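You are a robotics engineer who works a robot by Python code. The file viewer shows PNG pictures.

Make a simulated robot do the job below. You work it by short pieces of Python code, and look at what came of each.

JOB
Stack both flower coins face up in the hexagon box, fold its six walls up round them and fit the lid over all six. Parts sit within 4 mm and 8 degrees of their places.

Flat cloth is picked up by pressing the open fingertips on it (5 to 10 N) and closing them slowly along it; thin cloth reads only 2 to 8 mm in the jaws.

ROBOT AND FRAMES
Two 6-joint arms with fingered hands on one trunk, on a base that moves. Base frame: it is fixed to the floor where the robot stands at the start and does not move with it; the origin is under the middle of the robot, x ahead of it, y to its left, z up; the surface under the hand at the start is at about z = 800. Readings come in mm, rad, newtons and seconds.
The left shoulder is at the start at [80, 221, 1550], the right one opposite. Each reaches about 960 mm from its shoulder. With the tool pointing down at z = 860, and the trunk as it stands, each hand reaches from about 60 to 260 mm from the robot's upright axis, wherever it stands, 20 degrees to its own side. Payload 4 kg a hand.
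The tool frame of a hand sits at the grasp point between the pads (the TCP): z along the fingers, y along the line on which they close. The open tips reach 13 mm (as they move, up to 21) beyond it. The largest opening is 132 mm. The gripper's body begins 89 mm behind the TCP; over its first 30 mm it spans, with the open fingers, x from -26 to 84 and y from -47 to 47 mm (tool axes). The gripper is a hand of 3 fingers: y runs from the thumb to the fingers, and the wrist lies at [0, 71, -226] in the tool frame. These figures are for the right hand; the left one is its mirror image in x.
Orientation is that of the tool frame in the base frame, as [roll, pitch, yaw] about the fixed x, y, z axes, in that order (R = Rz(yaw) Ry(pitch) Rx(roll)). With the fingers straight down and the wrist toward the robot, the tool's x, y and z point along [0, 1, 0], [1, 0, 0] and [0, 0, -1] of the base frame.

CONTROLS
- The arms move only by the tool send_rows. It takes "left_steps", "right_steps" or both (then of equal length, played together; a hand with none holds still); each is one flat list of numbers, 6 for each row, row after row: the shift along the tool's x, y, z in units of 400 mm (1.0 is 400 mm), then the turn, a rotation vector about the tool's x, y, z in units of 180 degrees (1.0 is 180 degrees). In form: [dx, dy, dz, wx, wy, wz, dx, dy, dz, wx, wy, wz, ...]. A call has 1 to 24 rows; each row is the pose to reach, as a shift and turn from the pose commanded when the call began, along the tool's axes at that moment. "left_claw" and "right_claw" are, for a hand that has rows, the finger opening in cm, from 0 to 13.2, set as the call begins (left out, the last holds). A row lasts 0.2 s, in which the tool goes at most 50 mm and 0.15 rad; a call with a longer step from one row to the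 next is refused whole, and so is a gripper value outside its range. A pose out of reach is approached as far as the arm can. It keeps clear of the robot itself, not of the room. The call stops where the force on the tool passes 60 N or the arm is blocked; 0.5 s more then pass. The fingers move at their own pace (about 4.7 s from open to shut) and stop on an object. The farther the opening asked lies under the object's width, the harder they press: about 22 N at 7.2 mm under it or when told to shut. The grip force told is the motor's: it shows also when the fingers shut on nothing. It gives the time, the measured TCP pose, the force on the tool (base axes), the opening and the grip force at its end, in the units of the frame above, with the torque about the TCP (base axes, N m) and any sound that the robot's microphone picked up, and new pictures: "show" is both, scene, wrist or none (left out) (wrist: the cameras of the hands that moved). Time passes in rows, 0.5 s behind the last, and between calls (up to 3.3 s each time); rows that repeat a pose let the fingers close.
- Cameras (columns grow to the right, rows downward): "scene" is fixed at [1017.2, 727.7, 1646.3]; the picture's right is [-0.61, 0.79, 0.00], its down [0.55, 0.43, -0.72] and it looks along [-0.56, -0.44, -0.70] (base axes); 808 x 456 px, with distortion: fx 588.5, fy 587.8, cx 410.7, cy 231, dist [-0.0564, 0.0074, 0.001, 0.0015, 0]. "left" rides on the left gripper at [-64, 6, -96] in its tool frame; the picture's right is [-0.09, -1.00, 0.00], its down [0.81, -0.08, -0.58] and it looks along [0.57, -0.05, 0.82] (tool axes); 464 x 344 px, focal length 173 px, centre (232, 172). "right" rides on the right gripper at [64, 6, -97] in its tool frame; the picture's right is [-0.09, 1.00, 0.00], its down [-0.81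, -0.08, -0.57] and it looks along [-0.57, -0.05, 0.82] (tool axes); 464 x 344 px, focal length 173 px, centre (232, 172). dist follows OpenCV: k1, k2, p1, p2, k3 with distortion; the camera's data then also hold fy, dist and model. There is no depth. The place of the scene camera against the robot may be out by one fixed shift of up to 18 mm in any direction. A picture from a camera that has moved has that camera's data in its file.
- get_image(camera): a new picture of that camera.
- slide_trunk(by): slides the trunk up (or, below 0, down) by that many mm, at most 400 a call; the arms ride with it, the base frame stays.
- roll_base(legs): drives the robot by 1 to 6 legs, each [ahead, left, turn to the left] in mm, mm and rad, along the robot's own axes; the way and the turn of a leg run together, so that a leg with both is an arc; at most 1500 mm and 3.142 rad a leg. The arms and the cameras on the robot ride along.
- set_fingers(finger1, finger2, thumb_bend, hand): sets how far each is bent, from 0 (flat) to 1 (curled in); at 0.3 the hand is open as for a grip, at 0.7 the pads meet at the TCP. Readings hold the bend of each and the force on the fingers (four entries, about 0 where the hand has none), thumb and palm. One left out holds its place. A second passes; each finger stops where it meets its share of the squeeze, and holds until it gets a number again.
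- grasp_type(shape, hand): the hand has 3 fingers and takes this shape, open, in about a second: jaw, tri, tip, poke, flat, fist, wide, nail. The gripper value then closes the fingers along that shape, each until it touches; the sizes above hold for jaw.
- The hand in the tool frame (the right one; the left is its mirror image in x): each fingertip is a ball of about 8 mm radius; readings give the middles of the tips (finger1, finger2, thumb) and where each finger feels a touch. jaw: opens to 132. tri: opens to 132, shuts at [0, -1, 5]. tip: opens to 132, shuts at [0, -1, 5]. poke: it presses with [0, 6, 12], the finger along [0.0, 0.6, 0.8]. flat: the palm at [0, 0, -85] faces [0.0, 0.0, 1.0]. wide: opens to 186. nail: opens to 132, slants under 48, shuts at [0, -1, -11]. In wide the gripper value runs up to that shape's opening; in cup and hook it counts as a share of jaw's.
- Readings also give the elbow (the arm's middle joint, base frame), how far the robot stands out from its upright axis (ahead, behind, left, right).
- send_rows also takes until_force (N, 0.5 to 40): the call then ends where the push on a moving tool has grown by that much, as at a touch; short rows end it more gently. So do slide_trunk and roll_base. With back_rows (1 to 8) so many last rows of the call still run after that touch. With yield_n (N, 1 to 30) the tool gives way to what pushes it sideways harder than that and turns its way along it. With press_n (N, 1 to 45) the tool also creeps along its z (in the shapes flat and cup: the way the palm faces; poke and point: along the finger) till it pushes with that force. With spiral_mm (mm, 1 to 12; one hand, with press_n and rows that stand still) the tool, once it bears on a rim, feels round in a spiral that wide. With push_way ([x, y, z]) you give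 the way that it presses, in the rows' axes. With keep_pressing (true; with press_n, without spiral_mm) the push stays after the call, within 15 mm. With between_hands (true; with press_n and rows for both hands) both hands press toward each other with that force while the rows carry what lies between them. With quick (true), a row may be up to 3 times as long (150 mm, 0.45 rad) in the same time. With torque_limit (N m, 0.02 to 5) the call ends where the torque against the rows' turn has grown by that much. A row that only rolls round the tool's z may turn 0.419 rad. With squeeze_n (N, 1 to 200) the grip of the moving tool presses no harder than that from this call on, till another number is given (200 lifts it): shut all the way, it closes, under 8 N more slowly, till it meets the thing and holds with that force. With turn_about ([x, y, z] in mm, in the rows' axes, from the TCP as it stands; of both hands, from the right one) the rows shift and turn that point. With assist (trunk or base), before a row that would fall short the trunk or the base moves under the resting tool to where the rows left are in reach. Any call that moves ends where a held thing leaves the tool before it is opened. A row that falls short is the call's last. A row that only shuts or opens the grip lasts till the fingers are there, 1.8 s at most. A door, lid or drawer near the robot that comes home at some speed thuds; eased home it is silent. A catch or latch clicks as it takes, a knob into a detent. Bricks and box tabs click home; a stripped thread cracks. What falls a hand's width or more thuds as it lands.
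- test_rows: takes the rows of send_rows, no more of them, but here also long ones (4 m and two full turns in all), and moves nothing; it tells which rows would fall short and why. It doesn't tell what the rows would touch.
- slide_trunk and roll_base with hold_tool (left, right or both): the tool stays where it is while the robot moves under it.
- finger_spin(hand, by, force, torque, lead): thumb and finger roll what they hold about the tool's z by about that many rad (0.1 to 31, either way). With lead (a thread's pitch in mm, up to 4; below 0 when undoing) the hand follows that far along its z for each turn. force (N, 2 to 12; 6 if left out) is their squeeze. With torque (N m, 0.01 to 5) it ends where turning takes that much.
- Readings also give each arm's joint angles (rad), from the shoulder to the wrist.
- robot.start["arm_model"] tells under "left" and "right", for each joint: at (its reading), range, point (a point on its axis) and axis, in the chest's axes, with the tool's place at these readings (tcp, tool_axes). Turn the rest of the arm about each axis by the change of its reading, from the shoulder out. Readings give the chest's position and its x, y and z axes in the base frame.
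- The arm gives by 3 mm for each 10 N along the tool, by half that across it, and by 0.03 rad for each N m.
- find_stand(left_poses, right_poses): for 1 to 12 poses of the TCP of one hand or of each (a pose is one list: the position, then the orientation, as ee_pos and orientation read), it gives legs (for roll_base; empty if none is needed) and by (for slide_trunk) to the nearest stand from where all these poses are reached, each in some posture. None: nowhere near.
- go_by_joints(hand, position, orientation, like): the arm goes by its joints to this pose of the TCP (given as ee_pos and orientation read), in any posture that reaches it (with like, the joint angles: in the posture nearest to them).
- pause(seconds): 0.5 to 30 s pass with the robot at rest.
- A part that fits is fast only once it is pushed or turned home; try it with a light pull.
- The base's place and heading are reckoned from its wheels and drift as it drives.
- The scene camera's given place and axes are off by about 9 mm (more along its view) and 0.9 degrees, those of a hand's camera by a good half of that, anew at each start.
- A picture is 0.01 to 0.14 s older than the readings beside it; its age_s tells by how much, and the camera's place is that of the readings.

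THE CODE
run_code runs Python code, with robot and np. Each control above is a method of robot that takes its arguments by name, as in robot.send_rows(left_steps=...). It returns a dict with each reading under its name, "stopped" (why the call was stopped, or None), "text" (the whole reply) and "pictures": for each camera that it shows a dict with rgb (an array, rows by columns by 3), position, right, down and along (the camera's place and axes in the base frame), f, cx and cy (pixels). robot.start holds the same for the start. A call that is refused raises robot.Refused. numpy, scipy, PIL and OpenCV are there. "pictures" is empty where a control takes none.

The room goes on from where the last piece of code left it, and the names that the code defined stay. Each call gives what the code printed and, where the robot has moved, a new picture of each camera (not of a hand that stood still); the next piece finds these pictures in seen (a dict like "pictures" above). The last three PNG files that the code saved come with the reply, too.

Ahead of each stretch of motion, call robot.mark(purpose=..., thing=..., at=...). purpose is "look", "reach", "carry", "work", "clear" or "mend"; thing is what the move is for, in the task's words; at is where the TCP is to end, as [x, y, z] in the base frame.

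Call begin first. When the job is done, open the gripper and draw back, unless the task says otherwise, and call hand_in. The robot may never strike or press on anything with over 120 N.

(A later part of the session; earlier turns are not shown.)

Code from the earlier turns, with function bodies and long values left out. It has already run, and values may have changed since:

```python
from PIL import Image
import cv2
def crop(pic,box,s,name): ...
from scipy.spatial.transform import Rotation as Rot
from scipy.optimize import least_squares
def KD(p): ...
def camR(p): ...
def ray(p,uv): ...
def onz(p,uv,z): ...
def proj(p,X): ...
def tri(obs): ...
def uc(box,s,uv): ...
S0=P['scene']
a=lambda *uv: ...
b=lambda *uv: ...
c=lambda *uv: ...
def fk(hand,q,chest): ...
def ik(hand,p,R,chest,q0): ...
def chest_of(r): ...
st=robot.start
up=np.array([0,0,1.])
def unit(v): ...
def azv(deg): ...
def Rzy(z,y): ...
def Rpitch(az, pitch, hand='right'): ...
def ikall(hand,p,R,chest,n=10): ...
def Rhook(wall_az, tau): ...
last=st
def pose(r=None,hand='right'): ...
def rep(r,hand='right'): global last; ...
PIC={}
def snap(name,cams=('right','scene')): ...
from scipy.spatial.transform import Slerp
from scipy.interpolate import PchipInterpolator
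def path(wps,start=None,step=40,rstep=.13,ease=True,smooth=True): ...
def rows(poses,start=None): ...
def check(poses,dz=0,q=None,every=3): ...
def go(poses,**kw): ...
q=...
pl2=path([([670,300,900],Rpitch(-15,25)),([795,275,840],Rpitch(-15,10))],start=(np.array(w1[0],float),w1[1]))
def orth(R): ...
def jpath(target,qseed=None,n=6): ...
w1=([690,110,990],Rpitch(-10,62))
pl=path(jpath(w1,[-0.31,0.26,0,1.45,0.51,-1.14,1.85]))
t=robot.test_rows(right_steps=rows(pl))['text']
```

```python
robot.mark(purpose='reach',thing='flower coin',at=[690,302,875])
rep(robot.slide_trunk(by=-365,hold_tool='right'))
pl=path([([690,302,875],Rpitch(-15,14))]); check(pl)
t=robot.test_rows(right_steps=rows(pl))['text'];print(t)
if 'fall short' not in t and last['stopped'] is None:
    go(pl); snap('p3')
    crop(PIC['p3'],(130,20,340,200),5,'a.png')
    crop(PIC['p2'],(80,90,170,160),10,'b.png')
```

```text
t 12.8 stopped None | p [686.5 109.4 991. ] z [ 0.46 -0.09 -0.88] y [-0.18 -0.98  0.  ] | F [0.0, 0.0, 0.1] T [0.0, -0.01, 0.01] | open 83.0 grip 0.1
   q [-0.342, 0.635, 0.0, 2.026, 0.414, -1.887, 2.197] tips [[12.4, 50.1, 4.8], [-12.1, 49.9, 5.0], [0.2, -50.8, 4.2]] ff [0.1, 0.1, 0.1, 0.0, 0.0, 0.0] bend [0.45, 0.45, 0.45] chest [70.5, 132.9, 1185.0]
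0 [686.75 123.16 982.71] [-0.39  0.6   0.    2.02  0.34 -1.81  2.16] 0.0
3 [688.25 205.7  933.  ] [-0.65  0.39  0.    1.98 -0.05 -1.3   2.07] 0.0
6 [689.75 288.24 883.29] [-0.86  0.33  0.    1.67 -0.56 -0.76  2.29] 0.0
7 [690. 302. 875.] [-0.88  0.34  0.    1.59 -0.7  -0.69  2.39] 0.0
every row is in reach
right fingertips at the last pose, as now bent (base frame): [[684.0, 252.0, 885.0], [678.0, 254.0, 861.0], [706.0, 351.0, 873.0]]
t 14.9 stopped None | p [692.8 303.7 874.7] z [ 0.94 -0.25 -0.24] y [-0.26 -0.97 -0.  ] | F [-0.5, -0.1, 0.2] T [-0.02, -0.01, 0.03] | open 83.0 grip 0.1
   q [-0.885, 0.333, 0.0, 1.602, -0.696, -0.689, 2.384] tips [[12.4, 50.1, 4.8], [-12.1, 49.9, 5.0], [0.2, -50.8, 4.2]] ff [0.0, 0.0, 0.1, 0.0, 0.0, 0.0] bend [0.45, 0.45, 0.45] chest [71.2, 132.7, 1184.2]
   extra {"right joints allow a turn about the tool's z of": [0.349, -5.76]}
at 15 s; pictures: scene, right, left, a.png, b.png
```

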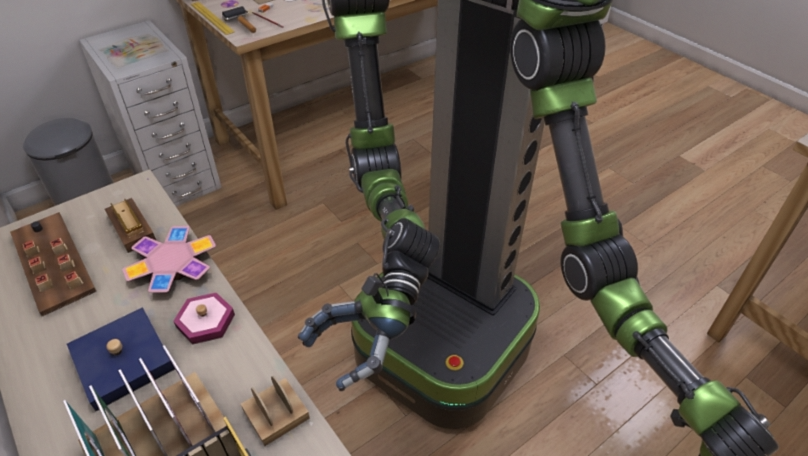

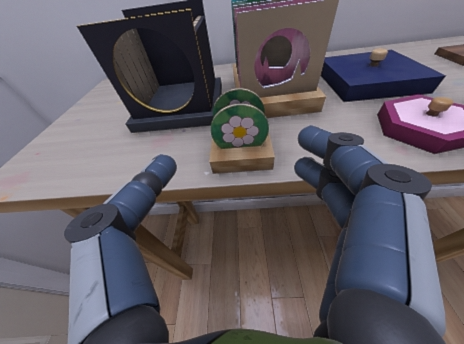

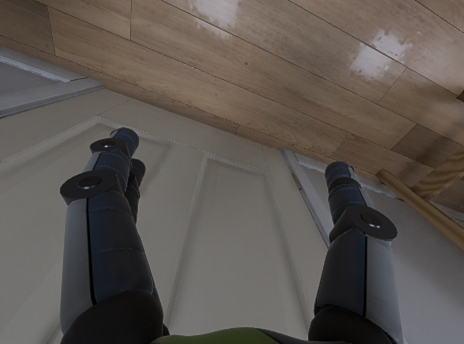

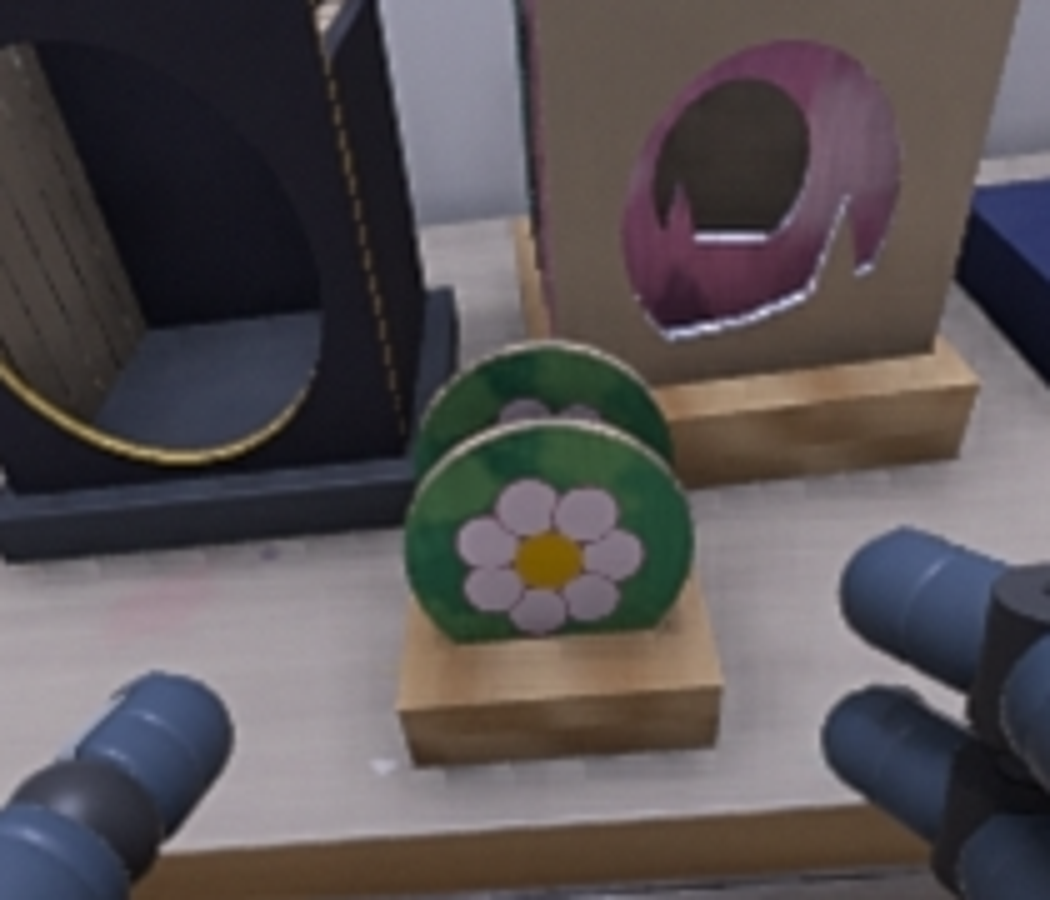

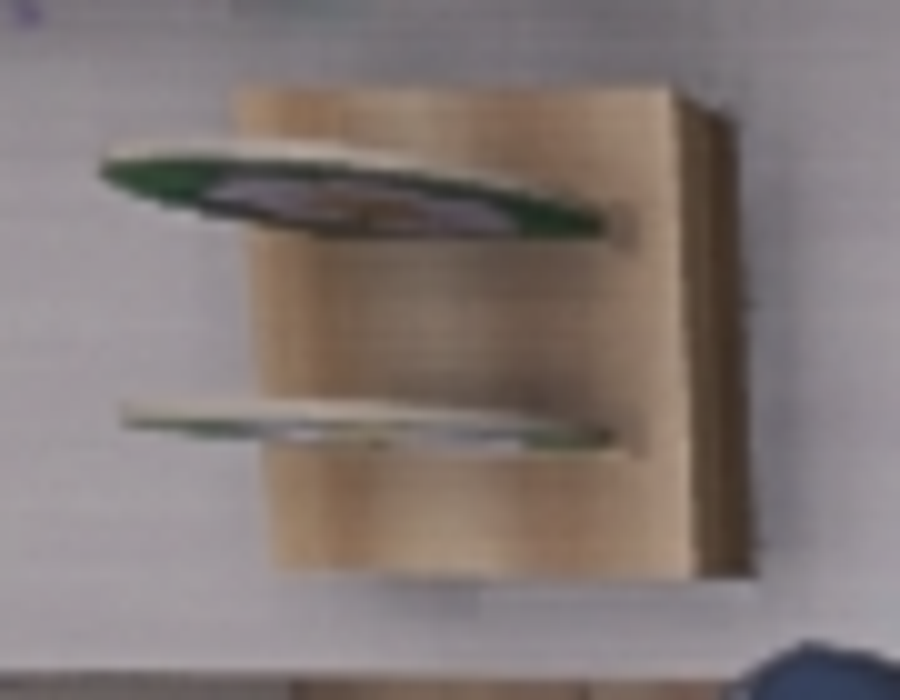

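```python
from scipy.ndimage import map_coordinates, gaussian_filter
def samp(img,pts):
    return np.stack([map_coordinates(img[...,k],[pts[...,1],pts[...,0]],order=3,mode='nearest') for k in range(3)],-1)
def edgepts(img,pts,nrm,w=2.0):
    s=np.arange(-w,w+.01,.1); Q=pts[:,None,:]+s[None,:,None]*nrm[:,None,:]
    v=samp(img,np.stack([Q+.6*nrm[:,None,:],Q-.6*nrm[:,None,:]])); g=np.linalg.norm(v[0]-v[1],axis=-1)
    gm=np.maximum(g-.6*g.max(1,keepdims=True),0); o=(gm*s).sum(1)/np.maximum(gm.sum(1),1e-9)
    return pts+o[:,None]*nrm,g.max(1)
def fitline(img,A,B,w=2.0,m=.18):
    A=np.array(A,float);B=np.array(B,float)
    for it in range(2):
        d=unit(B-A);n=np.array([-d[1],d[0]]);t=np.linspace(m,1-m,14)
        E,g=edgepts(img,A+t[:,None]*(B-A),np.tile(n,(14,1)),w if it==0 else 1.3)
        k=np.polyfit(t,(E-A)@n,1,w=g); A,B=A+n*k[1],B+n*(k[0]+k[1])
    return np.cross(np.r_[A,1],np.r_[B,1])
def refine(pic,poly,w=2.0):
    img=pic['rgb'].astype(float);n=len(poly)
    Ls=[fitline(img,poly[i],poly[(i+1)%n],w) for i in range(n)]
    X=np.array([np.cross(Ls[i-1],Ls[i]) for i in range(n)]);return X[:,:2]/X[:,2:]
def overlay(pic,box,s,name,polys=(),pts=()):
    im=np.array(Image.fromarray(pic['rgb']).crop(box).resize(((box[2]-box[0])*s,(box[3]-box[1])*s),Image.BICUBIC))
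    f=lambda u:np.round((np.array(u)-box[:2]+.5)*s-.5).astype(np.int32)
    for pl_ in polys: cv2.polylines(im,[f(pl_)],True,(0,255,0),1,cv2.LINE_AA)
    for u in pts: cv2.circle(im,tuple(int(x) for x in f(u)),2,(255,0,0),-1)
    Image.fromarray(im).save(name)
WAZ=[-20,40,100,160,220,280]
def panel(az,c=(0,0,0),r0=47,r1=82,hw=15.):
    n=azv(az);t=azv(az+90);return np.array([np.array(c)+n*r+t*w for r,w in [(r0,-hw),(r1,-hw),(r1,hw),(r0,hw)]])
def hexpts(c,r,az0): return np.array([np.array(c,float)+r*azv(az0+60*k) for k in range(6)])
# homographies from hand-picked panel centres
e1=lambda *u:uc((120,0),5,u); e2=lambda *u:uc((0,0),3,u); e3=lambda *u:uc((130,20),5,u); e4=lambda *u:uc((80,90),10,u)
PIC['s']=dict(S0)
cent={'p1':{-20:e1(707,660),40:e1(668,453),100:e1(439,388),160:e1(304,561),220:e1(386,743),280:e1(567,786)},
'p2':{-20:e2(1176,211),40:e2(1047,268),220:e2(1244,418),280:e2(1273,291)},
's':{-20:a(222,480),40:a(367,550),100:a(568,471),160:a(610,328),220:a(468,268),280:a(278,337)}}
OBS=[]
for k,cs in cent.items():
    H,_=cv2.findHomography(np.array([64.5*azv(z)[:2] for z in cs]),np.array(list(cs.values())))
    polys=[]
    for z in cs:
        u=cv2.perspectiveTransform(panel(z)[None,:,:2],H)[0];u=refine(PIC[k],u,1.6);polys.append(u)
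        for j in range(4): OBS.append((k,('pan',z,j),u[j]))
    if k=='p2':
        u=refine(PIC[k],[e2(*x) for x in [(848,265),(766,281),(738,356),(786,418),(865,404),(897,328)]]);polys.append(u)
        for j in range(6): OBS.append((k,('lidin',j),u[j]))
    if k=='s':
        u=refine(PIC[k],[a(*x) for x in [(477,777),(553,857),(701,823),(760,711),(683,637),(541,669)]]);polys.append(u)
        for j in range(6): OBS.append((k,('lidin',j),u[j]))
    overlay(PIC[k],{'p1':(150,40,290,180),'p2':(230,40,455,170),'s':(110,215,245,350)}[k],6,k+'.png',polys)
```

```text
at 15 s; pictures: p1.png, p2.png, s.png
```

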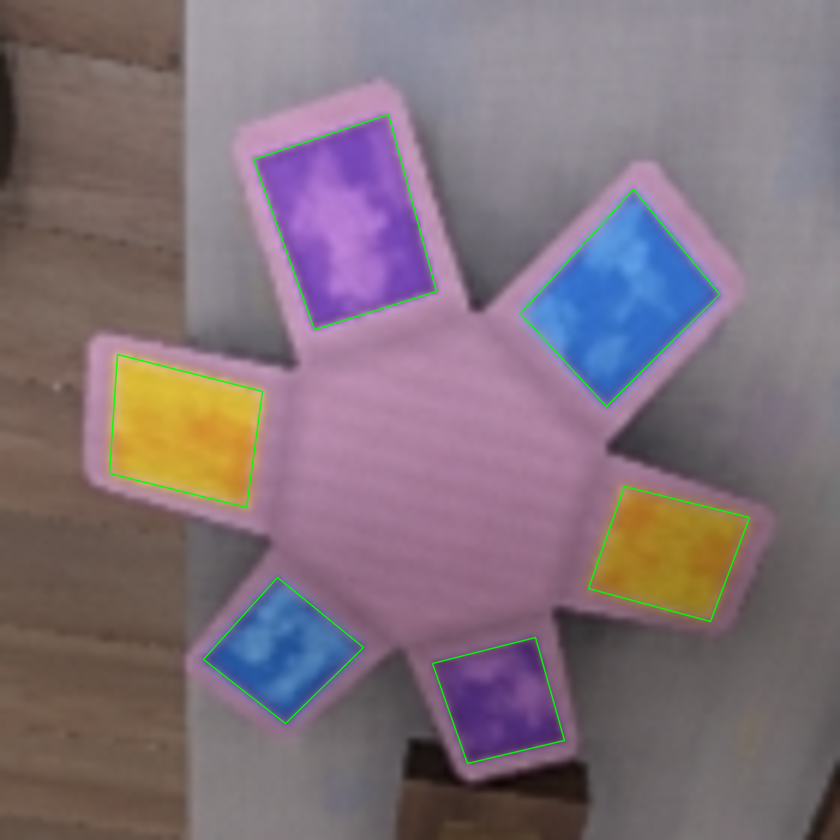

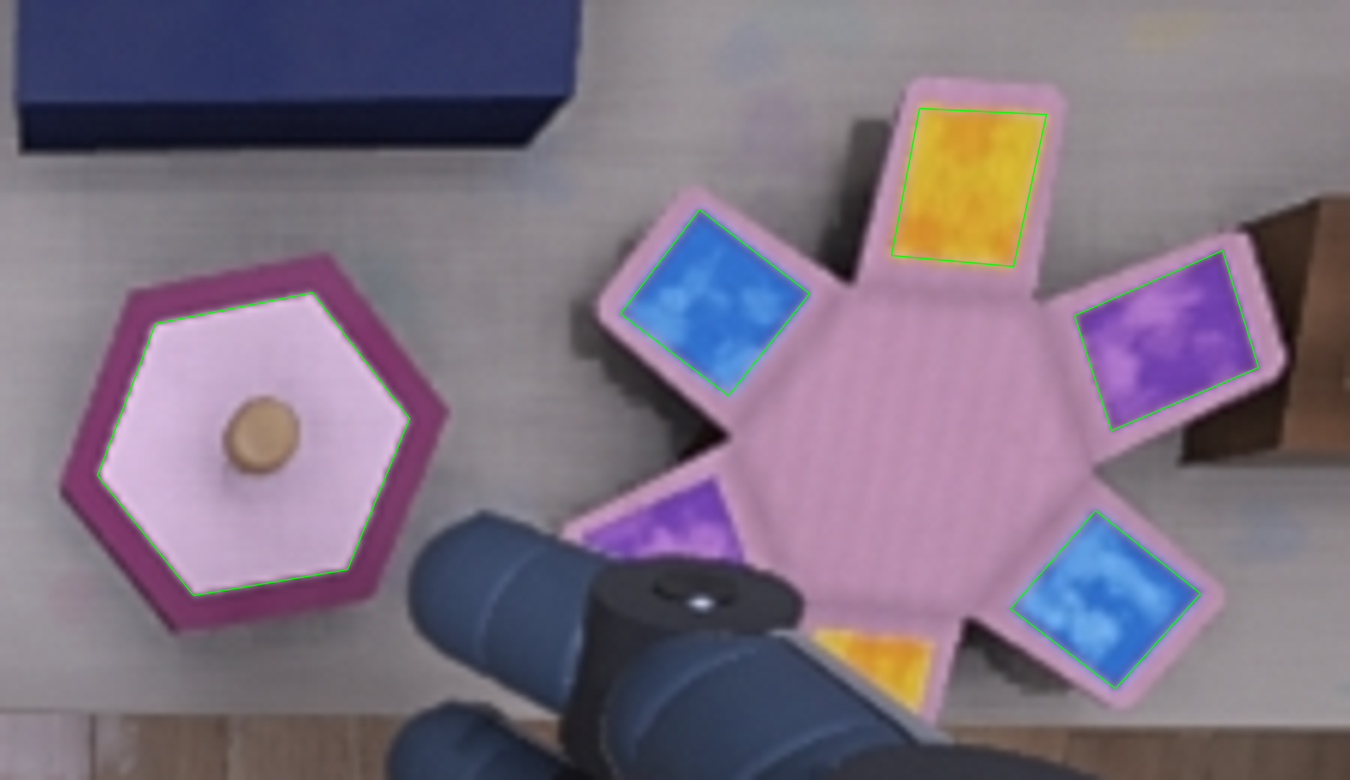

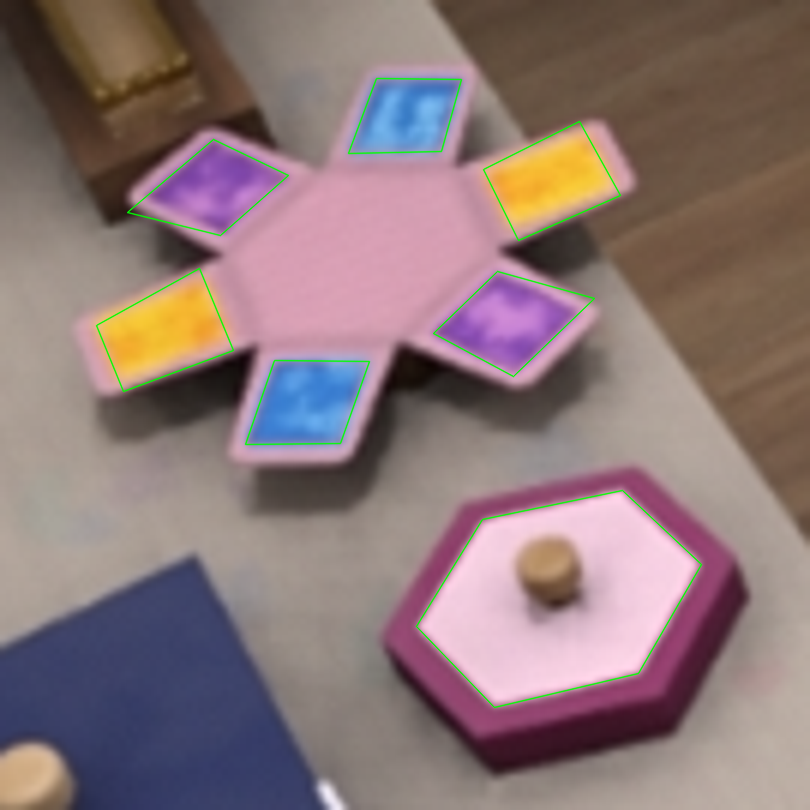

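```python
for k,f_,L in [('s',b,{'FRt':(188,402),'NRt':(592,167),'NLt':(797,465),'FLt':(383,722),'FLb':(403,772),'NLb':(805,520)}),
 ('p2',e4,{'FLt':(232,88),'FRt':(672,88),'NRt':(694,579),'NLt':(274,571),'FRb':(738,115),'NRb':(758,579)}),
 ('p3',e3,{'NLt':(398,711),'NRt':(722,686),'NLb':(414,767),'NRb':(716,745)})]:
    for n,u in L.items(): OBS.append((k,('rack',n),np.array(f_(*u))))
for k in ('p1','p2','p3'):
    p,R=PIC[k]['tcp']; print(R.T@(PIC[k]['position']-p),Rot.from_matrix(R.T@camR(PIC[k]).T).as_rotvec(degrees=True))
def ballring(pic,X,r=8,n=72):
    v=X-pic['position'];d=np.linalg.norm(v);v=v/d;u=unit(np.cross(pic['down'],v));w=np.cross(v,u)
    th=np.linspace(0,2*np.pi,n,endpoint=False)
    return proj(pic,X-v*r*r/d+r*np.sqrt(1-(r/d)**2)*(np.cos(th)[:,None]*u+np.sin(th)[:,None]*w))
def tipsW(pic): p,R=pic['tcp']; return p+np.array(pic['tips'])@R.T
overlay(PIC['p3'],(130,110,350,200),6,'a.png',[ballring(PIC['p3'],X) for X in tipsW(PIC['p3'])])
overlay(PIC['p3_s'],(280,270,420,400),7,'b.png',[ballring(PIC['p3_s'],X) for X in tipsW(PIC['p3'])])
crop(PIC['p3'],(310,35,464,160),7,'c.png')
```

```text
[ 63.72   5.66 -96.8 ] [-26.48 -29.18  92.07]
[ 66.06   6.86 -97.54] [-26.49 -29.2   92.04]
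[ 63.44   7.47 -97.49] [-26.53 -29.02  92.02]
at 15 s; pictures: a.png, b.png, c.png
```

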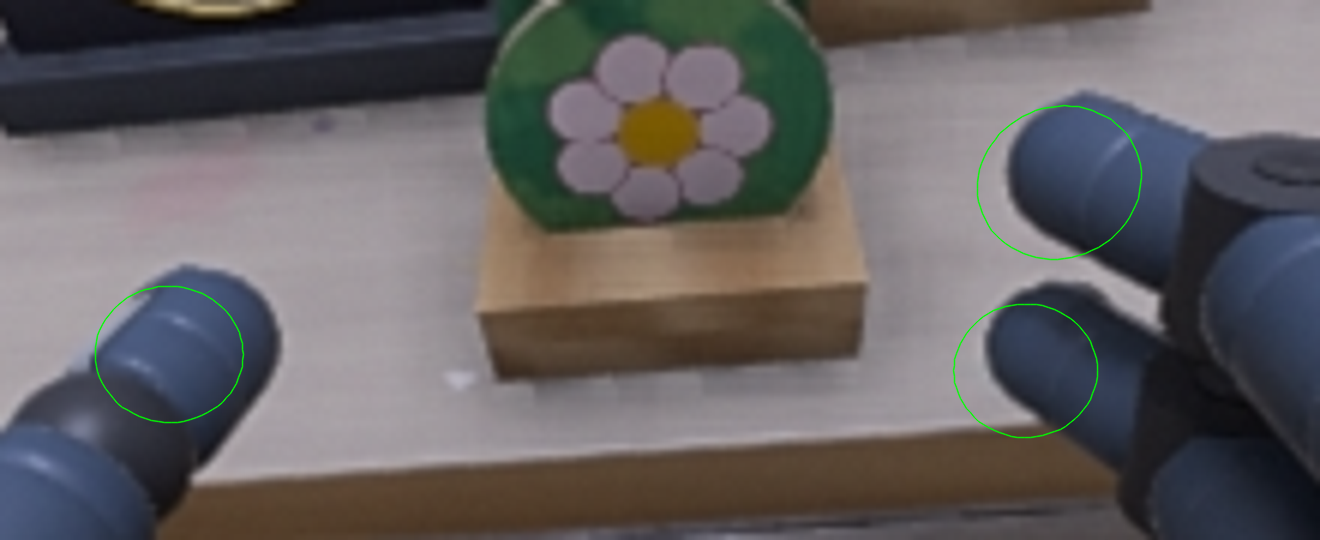

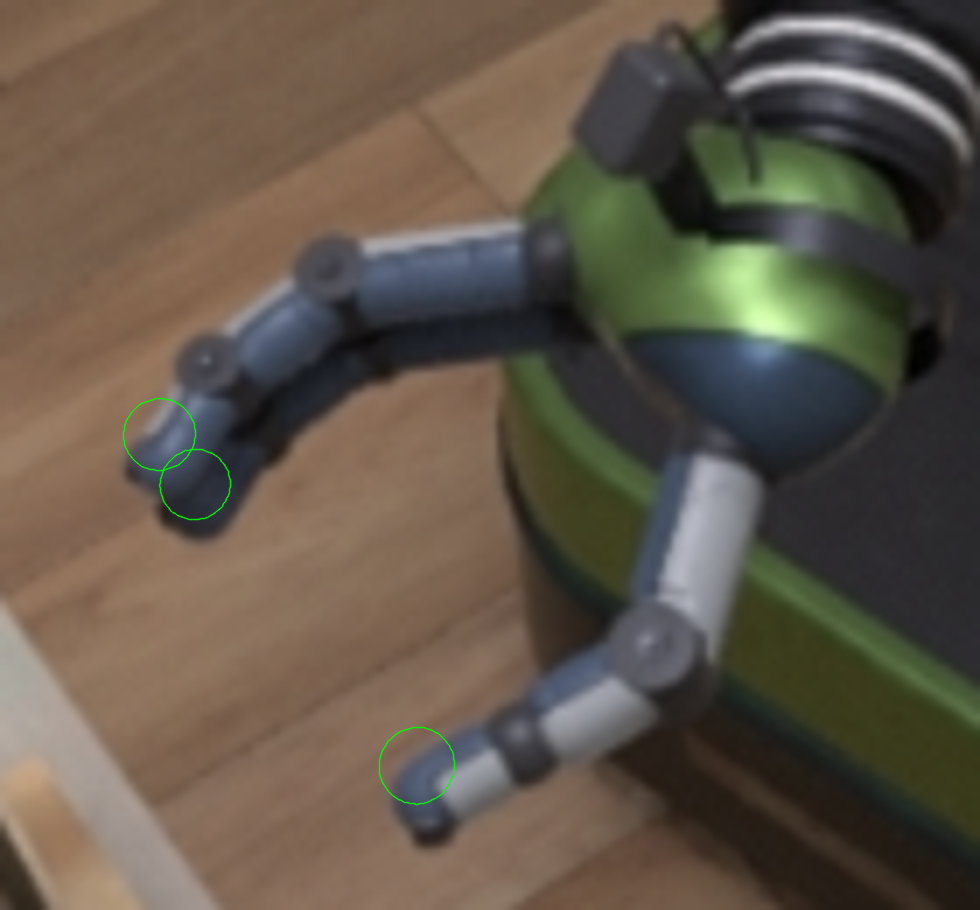

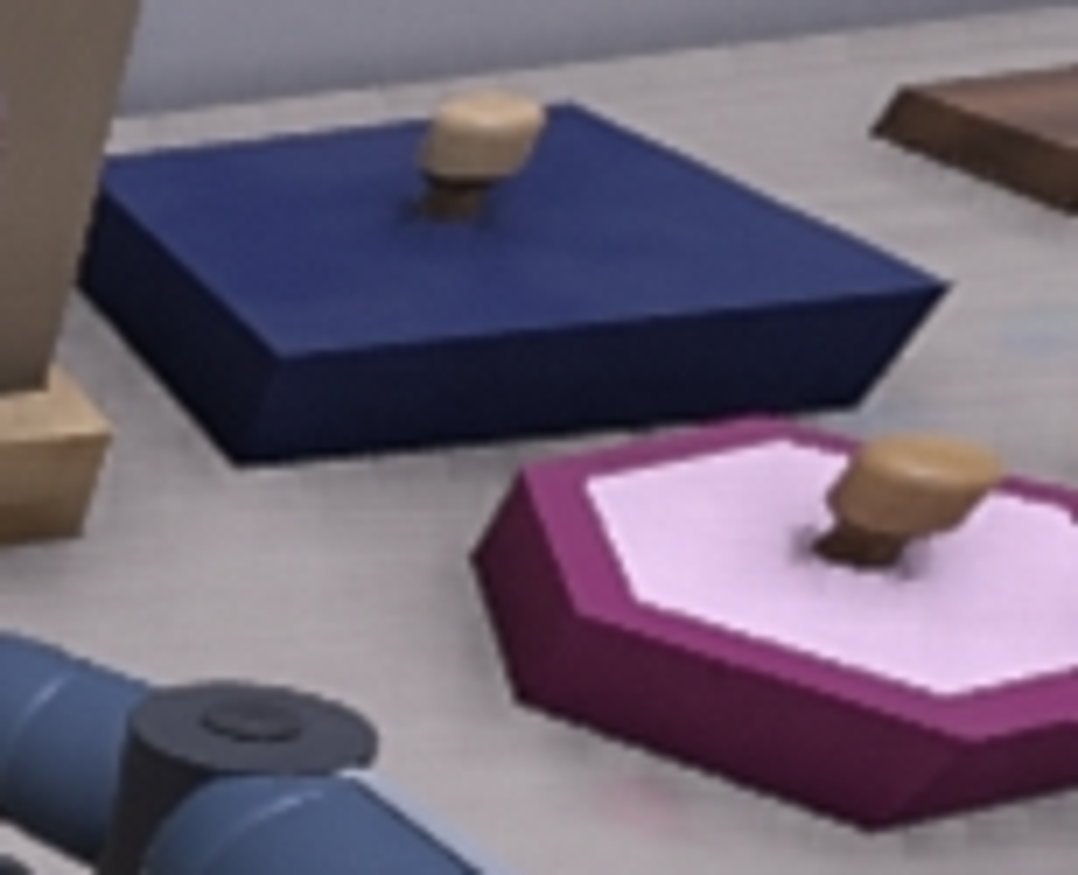

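```python
g3=lambda *u:uc((310,35),7,u); g2=lambda *u:uc((230,40),6,u); gs=lambda *u:uc((110,215),6,u); hs=lambda *u:uc((0,280),3,u)
def add(k,f_,nm,D):
    for n,u in D.items(): OBS.append((k,(nm,n),np.array(f_(*u))))
add('p3',g3,'lidin',{0:(783,438),1:(583,482),2:(634,601),3:(949,698)})
add('p3',g3,'lidout',{0:(765,413),1:(523,467),2:(578,612),3:(968,742)}); add('p3',g3,'lidbot',{1:(470,558),2:(517,702),3:(871,832)})
add('p2',g2,'lidout',{0:(328,252),1:(131,291),2:(60,481),3:(178,630),4:(372,596),5:(449,411)})
add('s',gs,'lidout',{0:(383,636),1:(483,739),2:(664,696),3:(738,557),4:(637,466),5:(463,502)}); add('s',gs,'lidbot',{1:(495,774),2:(674,733),3:(750,595)})
add('p3',g3,'blue',{'NLt':(276,358),'NRt':(950,284),'FRt':(570,101),'NLb':(235,465),'NRb':(858,407)})
add('p2',g2,'blue',{'NLt':(17,103),'NRt':(576,95),'NLb':(22,152),'NRb':(527,147)})
add('s',hs,'blue',{'NRt':(429,83),'FRt':(201,190)})
add('p3',g3,'card',{'NRt':(112,433),'NRb':(82,537)}); add('p2',e2,'card',{'NRt':(612,227),'NRb':(621,240)}); add('s',hs,'card',{'NRt':(585,278)})
# fingertip silhouettes (inner arcs), hand camera
SIL=[]
for k in ('p3','p1'):
    img=PIC[k]['rgb'].astype(float)
    for i,X in enumerate(tipsW(PIC[k])):
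        if k=='p1' and i==1: continue
        ring=ballring(PIC[k],X)+([5.5,-3] if k=='p3' else [3.5,-2.5]);cc=ring.mean(0);nr=(ring-cc)/np.linalg.norm(ring-cc,axis=1)[:,None]
        an=np.degrees(np.arctan2(nr[:,1],nr[:,0]))
        mid={'p3':[-175,-170,-25],'p1':[-160,0,-35]}[k][i]
        m=np.abs((an-mid+180)%360-180)<42
        E,g=edgepts(img,ring[m],nr[m],2.5);SIL.append((k,i,E))
CT0=np.array([64.,6.2,-97.]);CR0=Rot.from_rotvec([-26.5,-29.15,92.05],degrees=True).as_matrix()
HK=['p1','p2','p3']
def camfix(pic,hx,dp=np.zeros(6)):
    p,R=pic['tcp'];Rc=orth(camR(pic).T);Rt=Rot.from_rotvec(dp[3:]).as_matrix()@Rc@CR0.T
    pos=.5*(np.array(pic['position'])+p+Rt@CT0)+Rt@hx[:3]+dp[:3]
    Rn=Rt@CR0@Rot.from_rotvec(hx[3:]).as_matrix()
    d=dict(pic);d.update(position=pos,right=Rn[:,0],down=Rn[:,1],along=Rn[:,2]);return d
def camtool(pic,hx):
    Rn=CR0@Rot.from_rotvec(hx[3:]).as_matrix();d=dict(pic);d.update(position=CT0+hx[:3],right=Rn[:,0],down=Rn[:,1],along=Rn[:,2]);return d
def scenefix(pic,sx):
    Rn=orth(camR(S0).T)@Rot.from_rotvec(sx[3:]).as_matrix();d=dict(pic);d.update(position=S0['position']+sx[:3],right=Rn[:,0],down=Rn[:,1],along=Rn[:,2]);return d
def BA():
    free=sorted({o[1] for o in OBS if o[1][0] not in('pan','lidin','lidout','lidbot')},key=str)
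    X0=[tri([(PIC[k],u) for k,n,u in OBS if n==f])[0] for f in free]
    x0=np.r_[np.zeros(12),[693,-112,824,0,47,82,15],[741,44,815,-29,43,53,795,53],np.zeros(6*len(HK)),np.ravel(X0)]
    o=27+6*len(HK)
    def cams(x):
        C={k:camfix(PIC[k],x[:6],x[27+6*i:33+6*i]) for i,k in enumerate(HK)};C['s']=scenefix(S0,x[6:12]);return C
    def pt(x,n):
        B=x[12:19];L=x[19:27]
        if n[0]=='pan': return panel(n[1]+B[3],B[:3],*B[4:])[n[2]]
        if n[0]=='lidin': return L[:3]+L[4]*azv(L[3]+60*n[1])
        if n[0]=='lidout': return L[:3]+L[5]*azv(L[3]+60*n[1])
        if n[0]=='lidbot': return np.r_[L[:2],L[6]]+L[7]*azv(L[3]+60*n[1])
        i=free.index(n);return x[o+3*i:o+3*i+3]
    def f(x):
        C=cams(x);r=[]
        for k in C:
            ob=[q for q in OBS if q[0]==k]
            sg=np.array([.3 if q[1][0] in('pan','lidin') else .5 for q in ob])*(1.5 if k=='s' else 1)
            r.append(((proj(C[k],[pt(x,q[1]) for q in ob])-np.array([q[2] for q in ob]))/sg[:,None]).ravel())
        for k,i,E in SIL:
            ct=camtool(PIC[k],x[:6]);D=np.c_[(E-[232,172])/ct['f'],np.ones(len(E))]@camR(ct);D/=np.linalg.norm(D,axis=1)[:,None]
            r.append((np.linalg.norm(np.cross(D,np.array(PIC[k]['tips'][i])-ct['position']),axis=1)-8)/.8)
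        r=np.concatenate(r);r=np.sign(r)*np.sqrt(4*np.log1p(r*r/4))
        tb=[(pt(x,n)[2]-x[25])/.5 for n in free if str(n[1]).endswith('b')]
        return np.r_[r,tb,x[:3]/3,x[3:6]/.008,x[6:9]/10,x[9:12]/.012,x[27:o]/np.tile([.7,.7,.7,.002,.002,.002],len(HK))]
    s=least_squares(f,x0,x_scale='jac',max_nfev=30);x=s.x;sd=np.sqrt(np.diag(np.linalg.inv(s.jac.T@s.jac)))
    print('rms',np.sqrt(np.mean(s.fun**2)));print('hand',x[:3],np.degrees(x[3:6]),sd[:3]);print('scene',x[6:9],np.degrees(x[9:12]))
    print('box',x[12:19],sd[12:19]);print('lid',x[19:27],sd[19:27]);print('dp',x[27:o].reshape(-1,6)*[1,1,1,57,57,57])
    return x,cams(x),{n:pt(x,n) for n in free}
XB,CAM,PT=BA()
for n,v in PT.items(): print(n,v)
overlay(PIC['p3'],(100,110,380,200),5,'a.png',[ballring(camtool(PIC['p3'],XB[:6]),np.array(X)) for X in PIC['p3']['tips']],np.vstack([s[2] for s in SIL if s[0]=='p3']))
overlay(PIC['p1'],(100,110,380,200),5,'c.png',[ballring(camtool(PIC['p1'],XB[:6]),np.array(X)) for X in PIC['p1']['tips']],np.vstack([s[2] for s in SIL if s[0]=='p1']))
overlay(PIC['p3_s'],(280,270,420,400),7,'b.png',[ballring(scenefix(S0,XB[6:12]),X) for X in tipsW(PIC['p3'])])
```

```text
rms 0.6668805973143038
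hand [-0.65 -1.54 -2.27] [-0.29 -0.46  0.21] [0.37 0.3  0.27]
scene [ -2.86 -15.54  -4.69] [-0.11  0.53  0.18]
box [ 688.93 -113.58  826.07   -0.29   45.52   80.11   14.84] [0.63 1.04 1.2  0.15 0.22 0.36 0.09]
lid [734.39  42.81 820.23 -35.23  41.04  51.27 800.82  51.24] [0.54 0.64 0.98 0.19 0.19 0.28 1.06 0.43]
dp [[ 0.21 -0.05 -0.03 -0.01 -0.01  0.07]
 [-0.35  0.08  0.42 -0.01 -0.04 -0.06]
 [ 0.15  0.05 -0.37  0.05  0.05  0.01]]
('blue', 'FRt') [920.96 -83.89 826.92]
('blue', 'NLb') [830.16  81.66 800.83]
('blue', 'NLt') [830.65  81.73 825.38]
('blue', 'NRb') [793.66 -49.13 800.8 ]
('blue', 'NRt') [794.   -49.43 826.53]
('card', 'NRb') [819.5  129.67 800.87]
('card', 'NRt') [818.46 130.56 824.91]
('rack', 'FLb') [829.53 298.67 800.82]
('rack', 'FLt') [830.15 300.01 821.71]
('rack', 'FRb') [811.59 228.74 800.82]
('rack', 'FRt') [810.84 229.78 820.74]
('rack', 'NLb') [755.6  320.02 800.94]
('rack', 'NLt') [755.   320.35 821.62]
('rack', 'NRb') [735.81 249.9  800.98]
('rack', 'NRt') [735.34 250.64 821.76]
at 15 s; pictures: a.png, c.png, b.png
```

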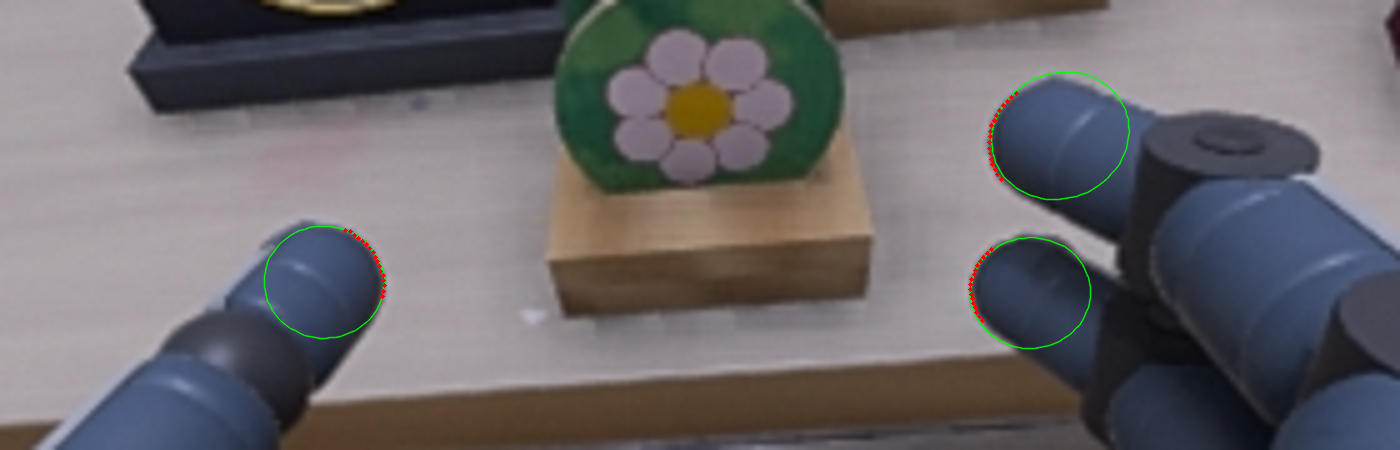

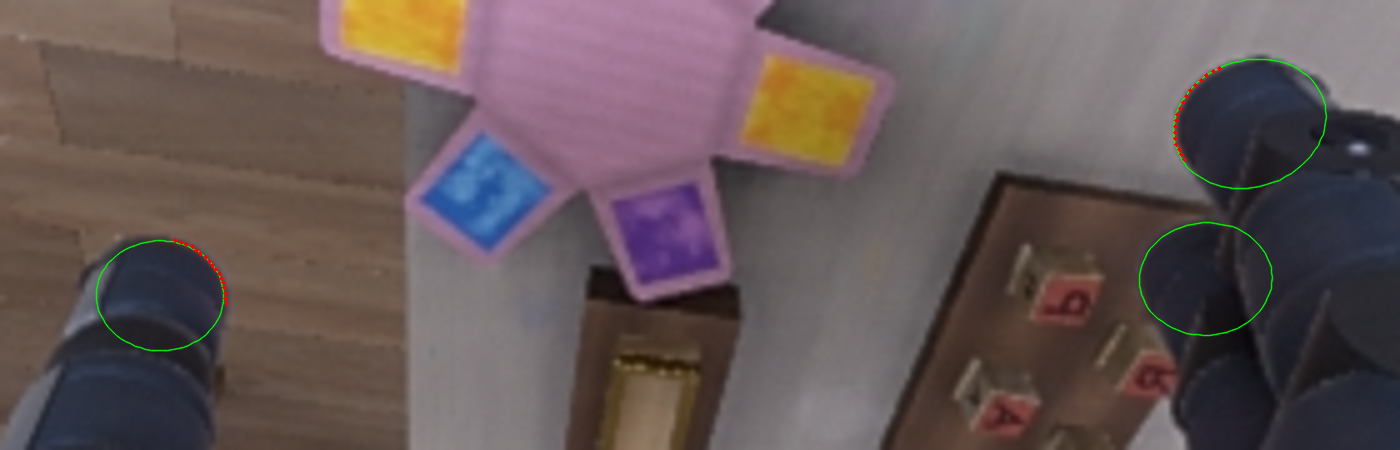

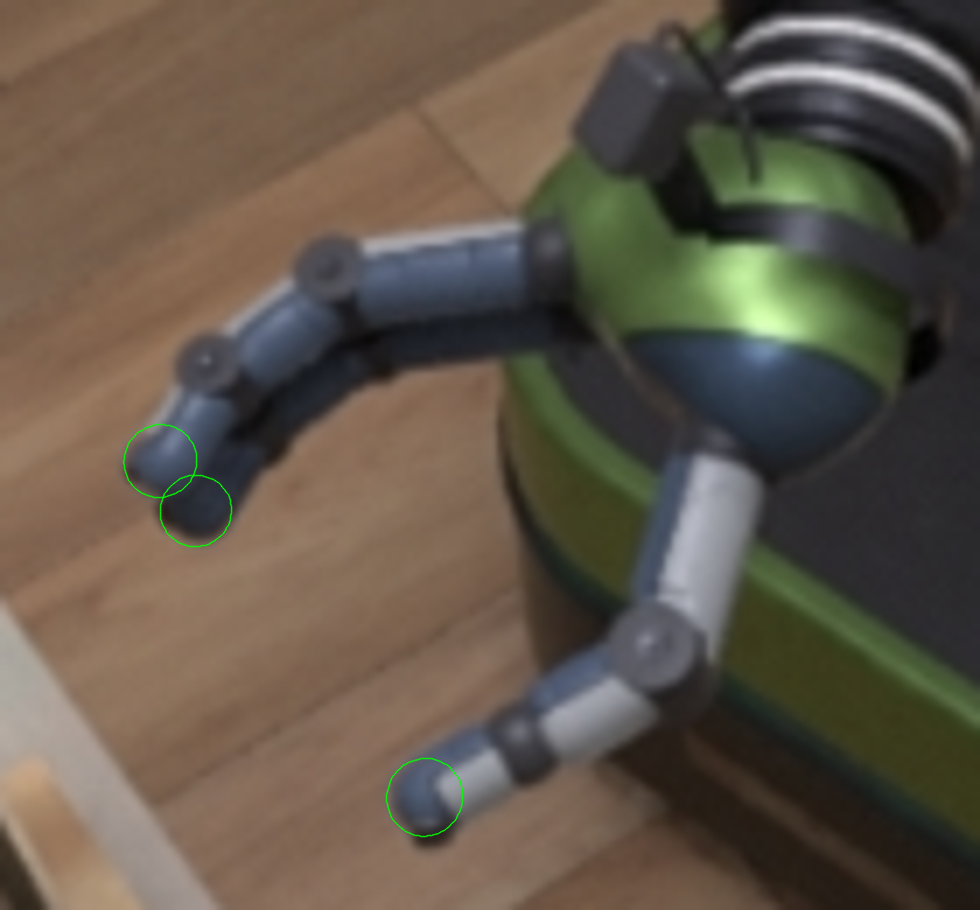

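```python
d=azv(-15.4);tl=azv(74.6)
def onplane(p,uv,X0,n):
    o,dd=ray(p,uv);return o+dd*((X0-o)@n)/(dd@n)
c1,e=tri([(CAM['p3'],e3(548,561)),(CAM['p2'],e4(365,432))]);print('coin1 centre',c1,e)
c2=onz(CAM['p2'],e4(368,207),c1[2]);print('coin2',c2,(c2-c1)@d,(c2-c1)@tl)
def circfit(U):
    s=least_squares(lambda x:np.linalg.norm(U-x[:2],axis=1)-x[2],[0,0,30],loss='soft_l1',f_scale=.5);return s.x,s.fun.std()
img=PIC['p3']['rgb'].astype(float);polys=[];allE=[]
for cc,rg_ in ((c1,(-35,215)),(c2,(15,165))):
    x=np.array([0,0,32.])
    for it in range(3):
        th=np.radians(np.linspace(*rg_,40));ring=proj(CAM['p3'],cc+x[0]*tl+x[1]*up+x[2]*(np.cos(th)[:,None]*tl+np.sin(th)[:,None]*up))
        nr=ring-proj(CAM['p3'],cc);nr/=np.linalg.norm(nr,axis=1)[:,None]
        gi=np.repeat(((img[...,1]-img[...,0])/(img.sum(2)+30))[...,None],3,2)
        E,g=edgepts(gi,ring,nr,2);W=np.array([onplane(CAM['p3'],u,cc,d) for u in E])-cc
        x,sd=circfit(np.c_[W@tl,W[:,2]])
    print(x,sd,cc+x[0]*tl+x[1]*up);polys.append(ring);allE+=list(E)
overlay(PIC['p3'],(195,80,285,180),10,'a.png',polys,allE)
th=np.linspace(0,6.283,60)
rings=[cc+32*(np.cos(th)[:,None]*tl+np.sin(th)[:,None]*up) for cc in (c1,c2)]
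overlay(PIC['p2'],(80,90,170,160),10,'b.png',[proj(CAM['p2'],r) for r in rings])
overlay(S0,(220,360,330,456),9,'c.png',[proj(CAM['s'],r) for r in rings])
```

```text
coin1 centre [765.44 280.47 844.7 ] [1.3, 1.3]
coin2 [797.49 269.81 844.7 ] 33.725488972923 -1.7649911602376787
[-0.94 -0.88 30.74] 0.442684285314763 [765.19 279.56 843.82]
[ 0.98 -1.75 31.13] 0.1855471633819857 [797.75 270.76 842.95]
at 15 s; pictures: a.png, b.png, c.png
```

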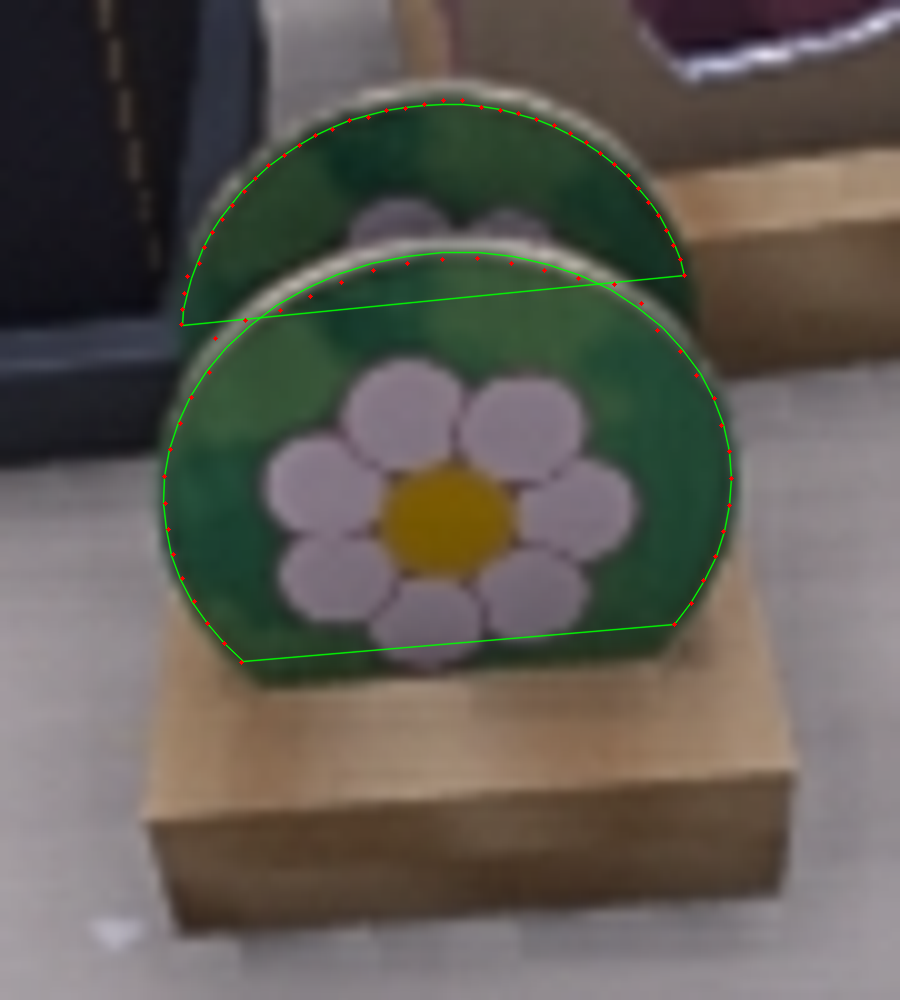

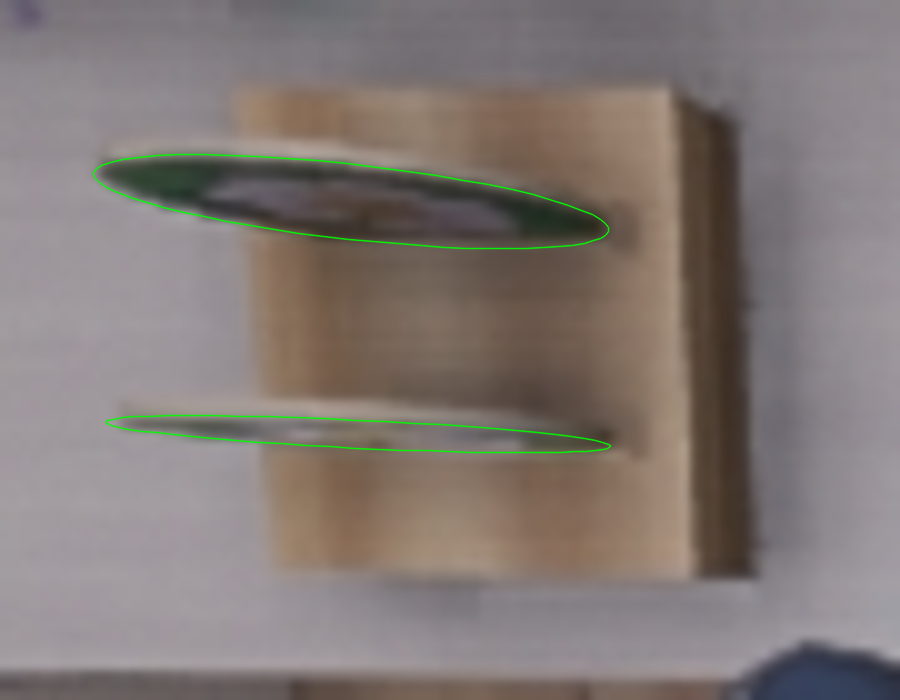

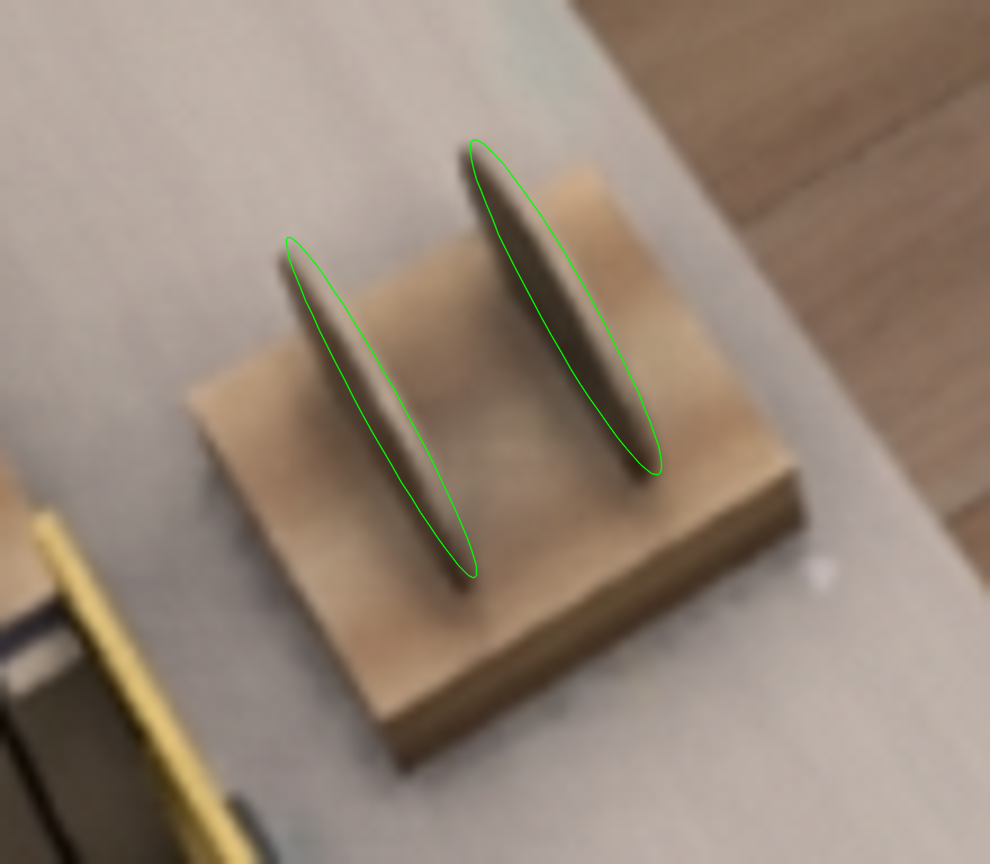

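```python
C1=np.array([765.3,279.8,843.3]);C2=np.array([797.8,270.9,843.2])
Rg=Rpitch(-15.4,0)@Rot.from_euler('z',-10,degrees=True).as_matrix()
off=np.array([0,.5,5.])
pg=C1-Rg@off
pl=path([(pg-d*28+up*3,Rg),(pg,Rg)],step=16,rstep=.08); q=check(pl,every=2); check([(C2-Rg@off,Rg),(C2-Rg@off+up*40,Rg)],q=q)
t=robot.test_rows(right_steps=rows(pl))['text'];print(t)
if 'fall short' not in t:
    robot.mark(purpose='reach',thing='flower coin',at=list(pg))
    go(pl,right_claw=7.4); snap('p4')
    cm=camfix(PIC['p4'],XB[:6])
    overlay(PIC['p4'],(140,70,360,230),6,'a.png',[proj(cm,C1+31*(np.cos(th)[:,None]*tl+np.sin(th)[:,None]*up))],proj(cm,C1))
    crop(PIC['p4_s'],(220,340,380,456),7,'b.png')
    p,R=pose();print('coin in tool',R.T@(C1-p))
```

```text
0 [696.63 301.99 869.54] [-0.88  0.34  0.    1.56 -0.73 -0.66  2.39] 0.0
2 [715.61 294.88 853.14] [-0.85  0.34  0.    1.45 -0.87 -0.55  2.41] 0.0
4 [738.86 287.46 845.24] [-0.81  0.37  0.    1.34 -1.   -0.46  2.44] 0.0
6 [760.61 281.6  843.21] [-0.77  0.4   0.    1.28 -1.   -0.41  2.44] 0.0
0 [793.11 272.7  843.11] [-0.72  0.46  0.    1.2  -0.99 -0.35  2.43] 0.0
1 [793.11 272.7  883.11] [-0.72  0.46  0.    1.31 -0.77 -0.42  2.19] 0.0
every row is in reach
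right fingertips at the last pose, as now bent (base frame): [[749.0, 234.0, 863.0], [748.0, 230.0, 840.0], [774.0, 328.0, 834.0]]
t 16.7 stopped None | p [757.9 279.9 842.1] z [ 0.96 -0.27  0.  ] y [-0.26 -0.95  0.18] | F [0.0, 0.6, 0.1] T [-0.01, -0.01, -0.03] | open 73.1 grip 0.0
   q [-0.771, 0.384, 0.0, 1.311, -0.986, -0.417, 2.417] tips [[12.1, 44.8, 5.2], [-11.5, 45.1, 5.4], [-0.5, -45.7, 4.3]] ff [0.0, 0.0, 0.1, 0.0, 0.1, 0.0] bend [0.48, 0.48, 0.48] chest [71.4, 132.6, 1184.2]
   extra {"right joints allow a turn about the tool's z of": [0.0, -2.618]}
coin in tool [ 1.49 -1.63  7.16]
at 17 s; pictures: scene, right, a.png, b.png
```

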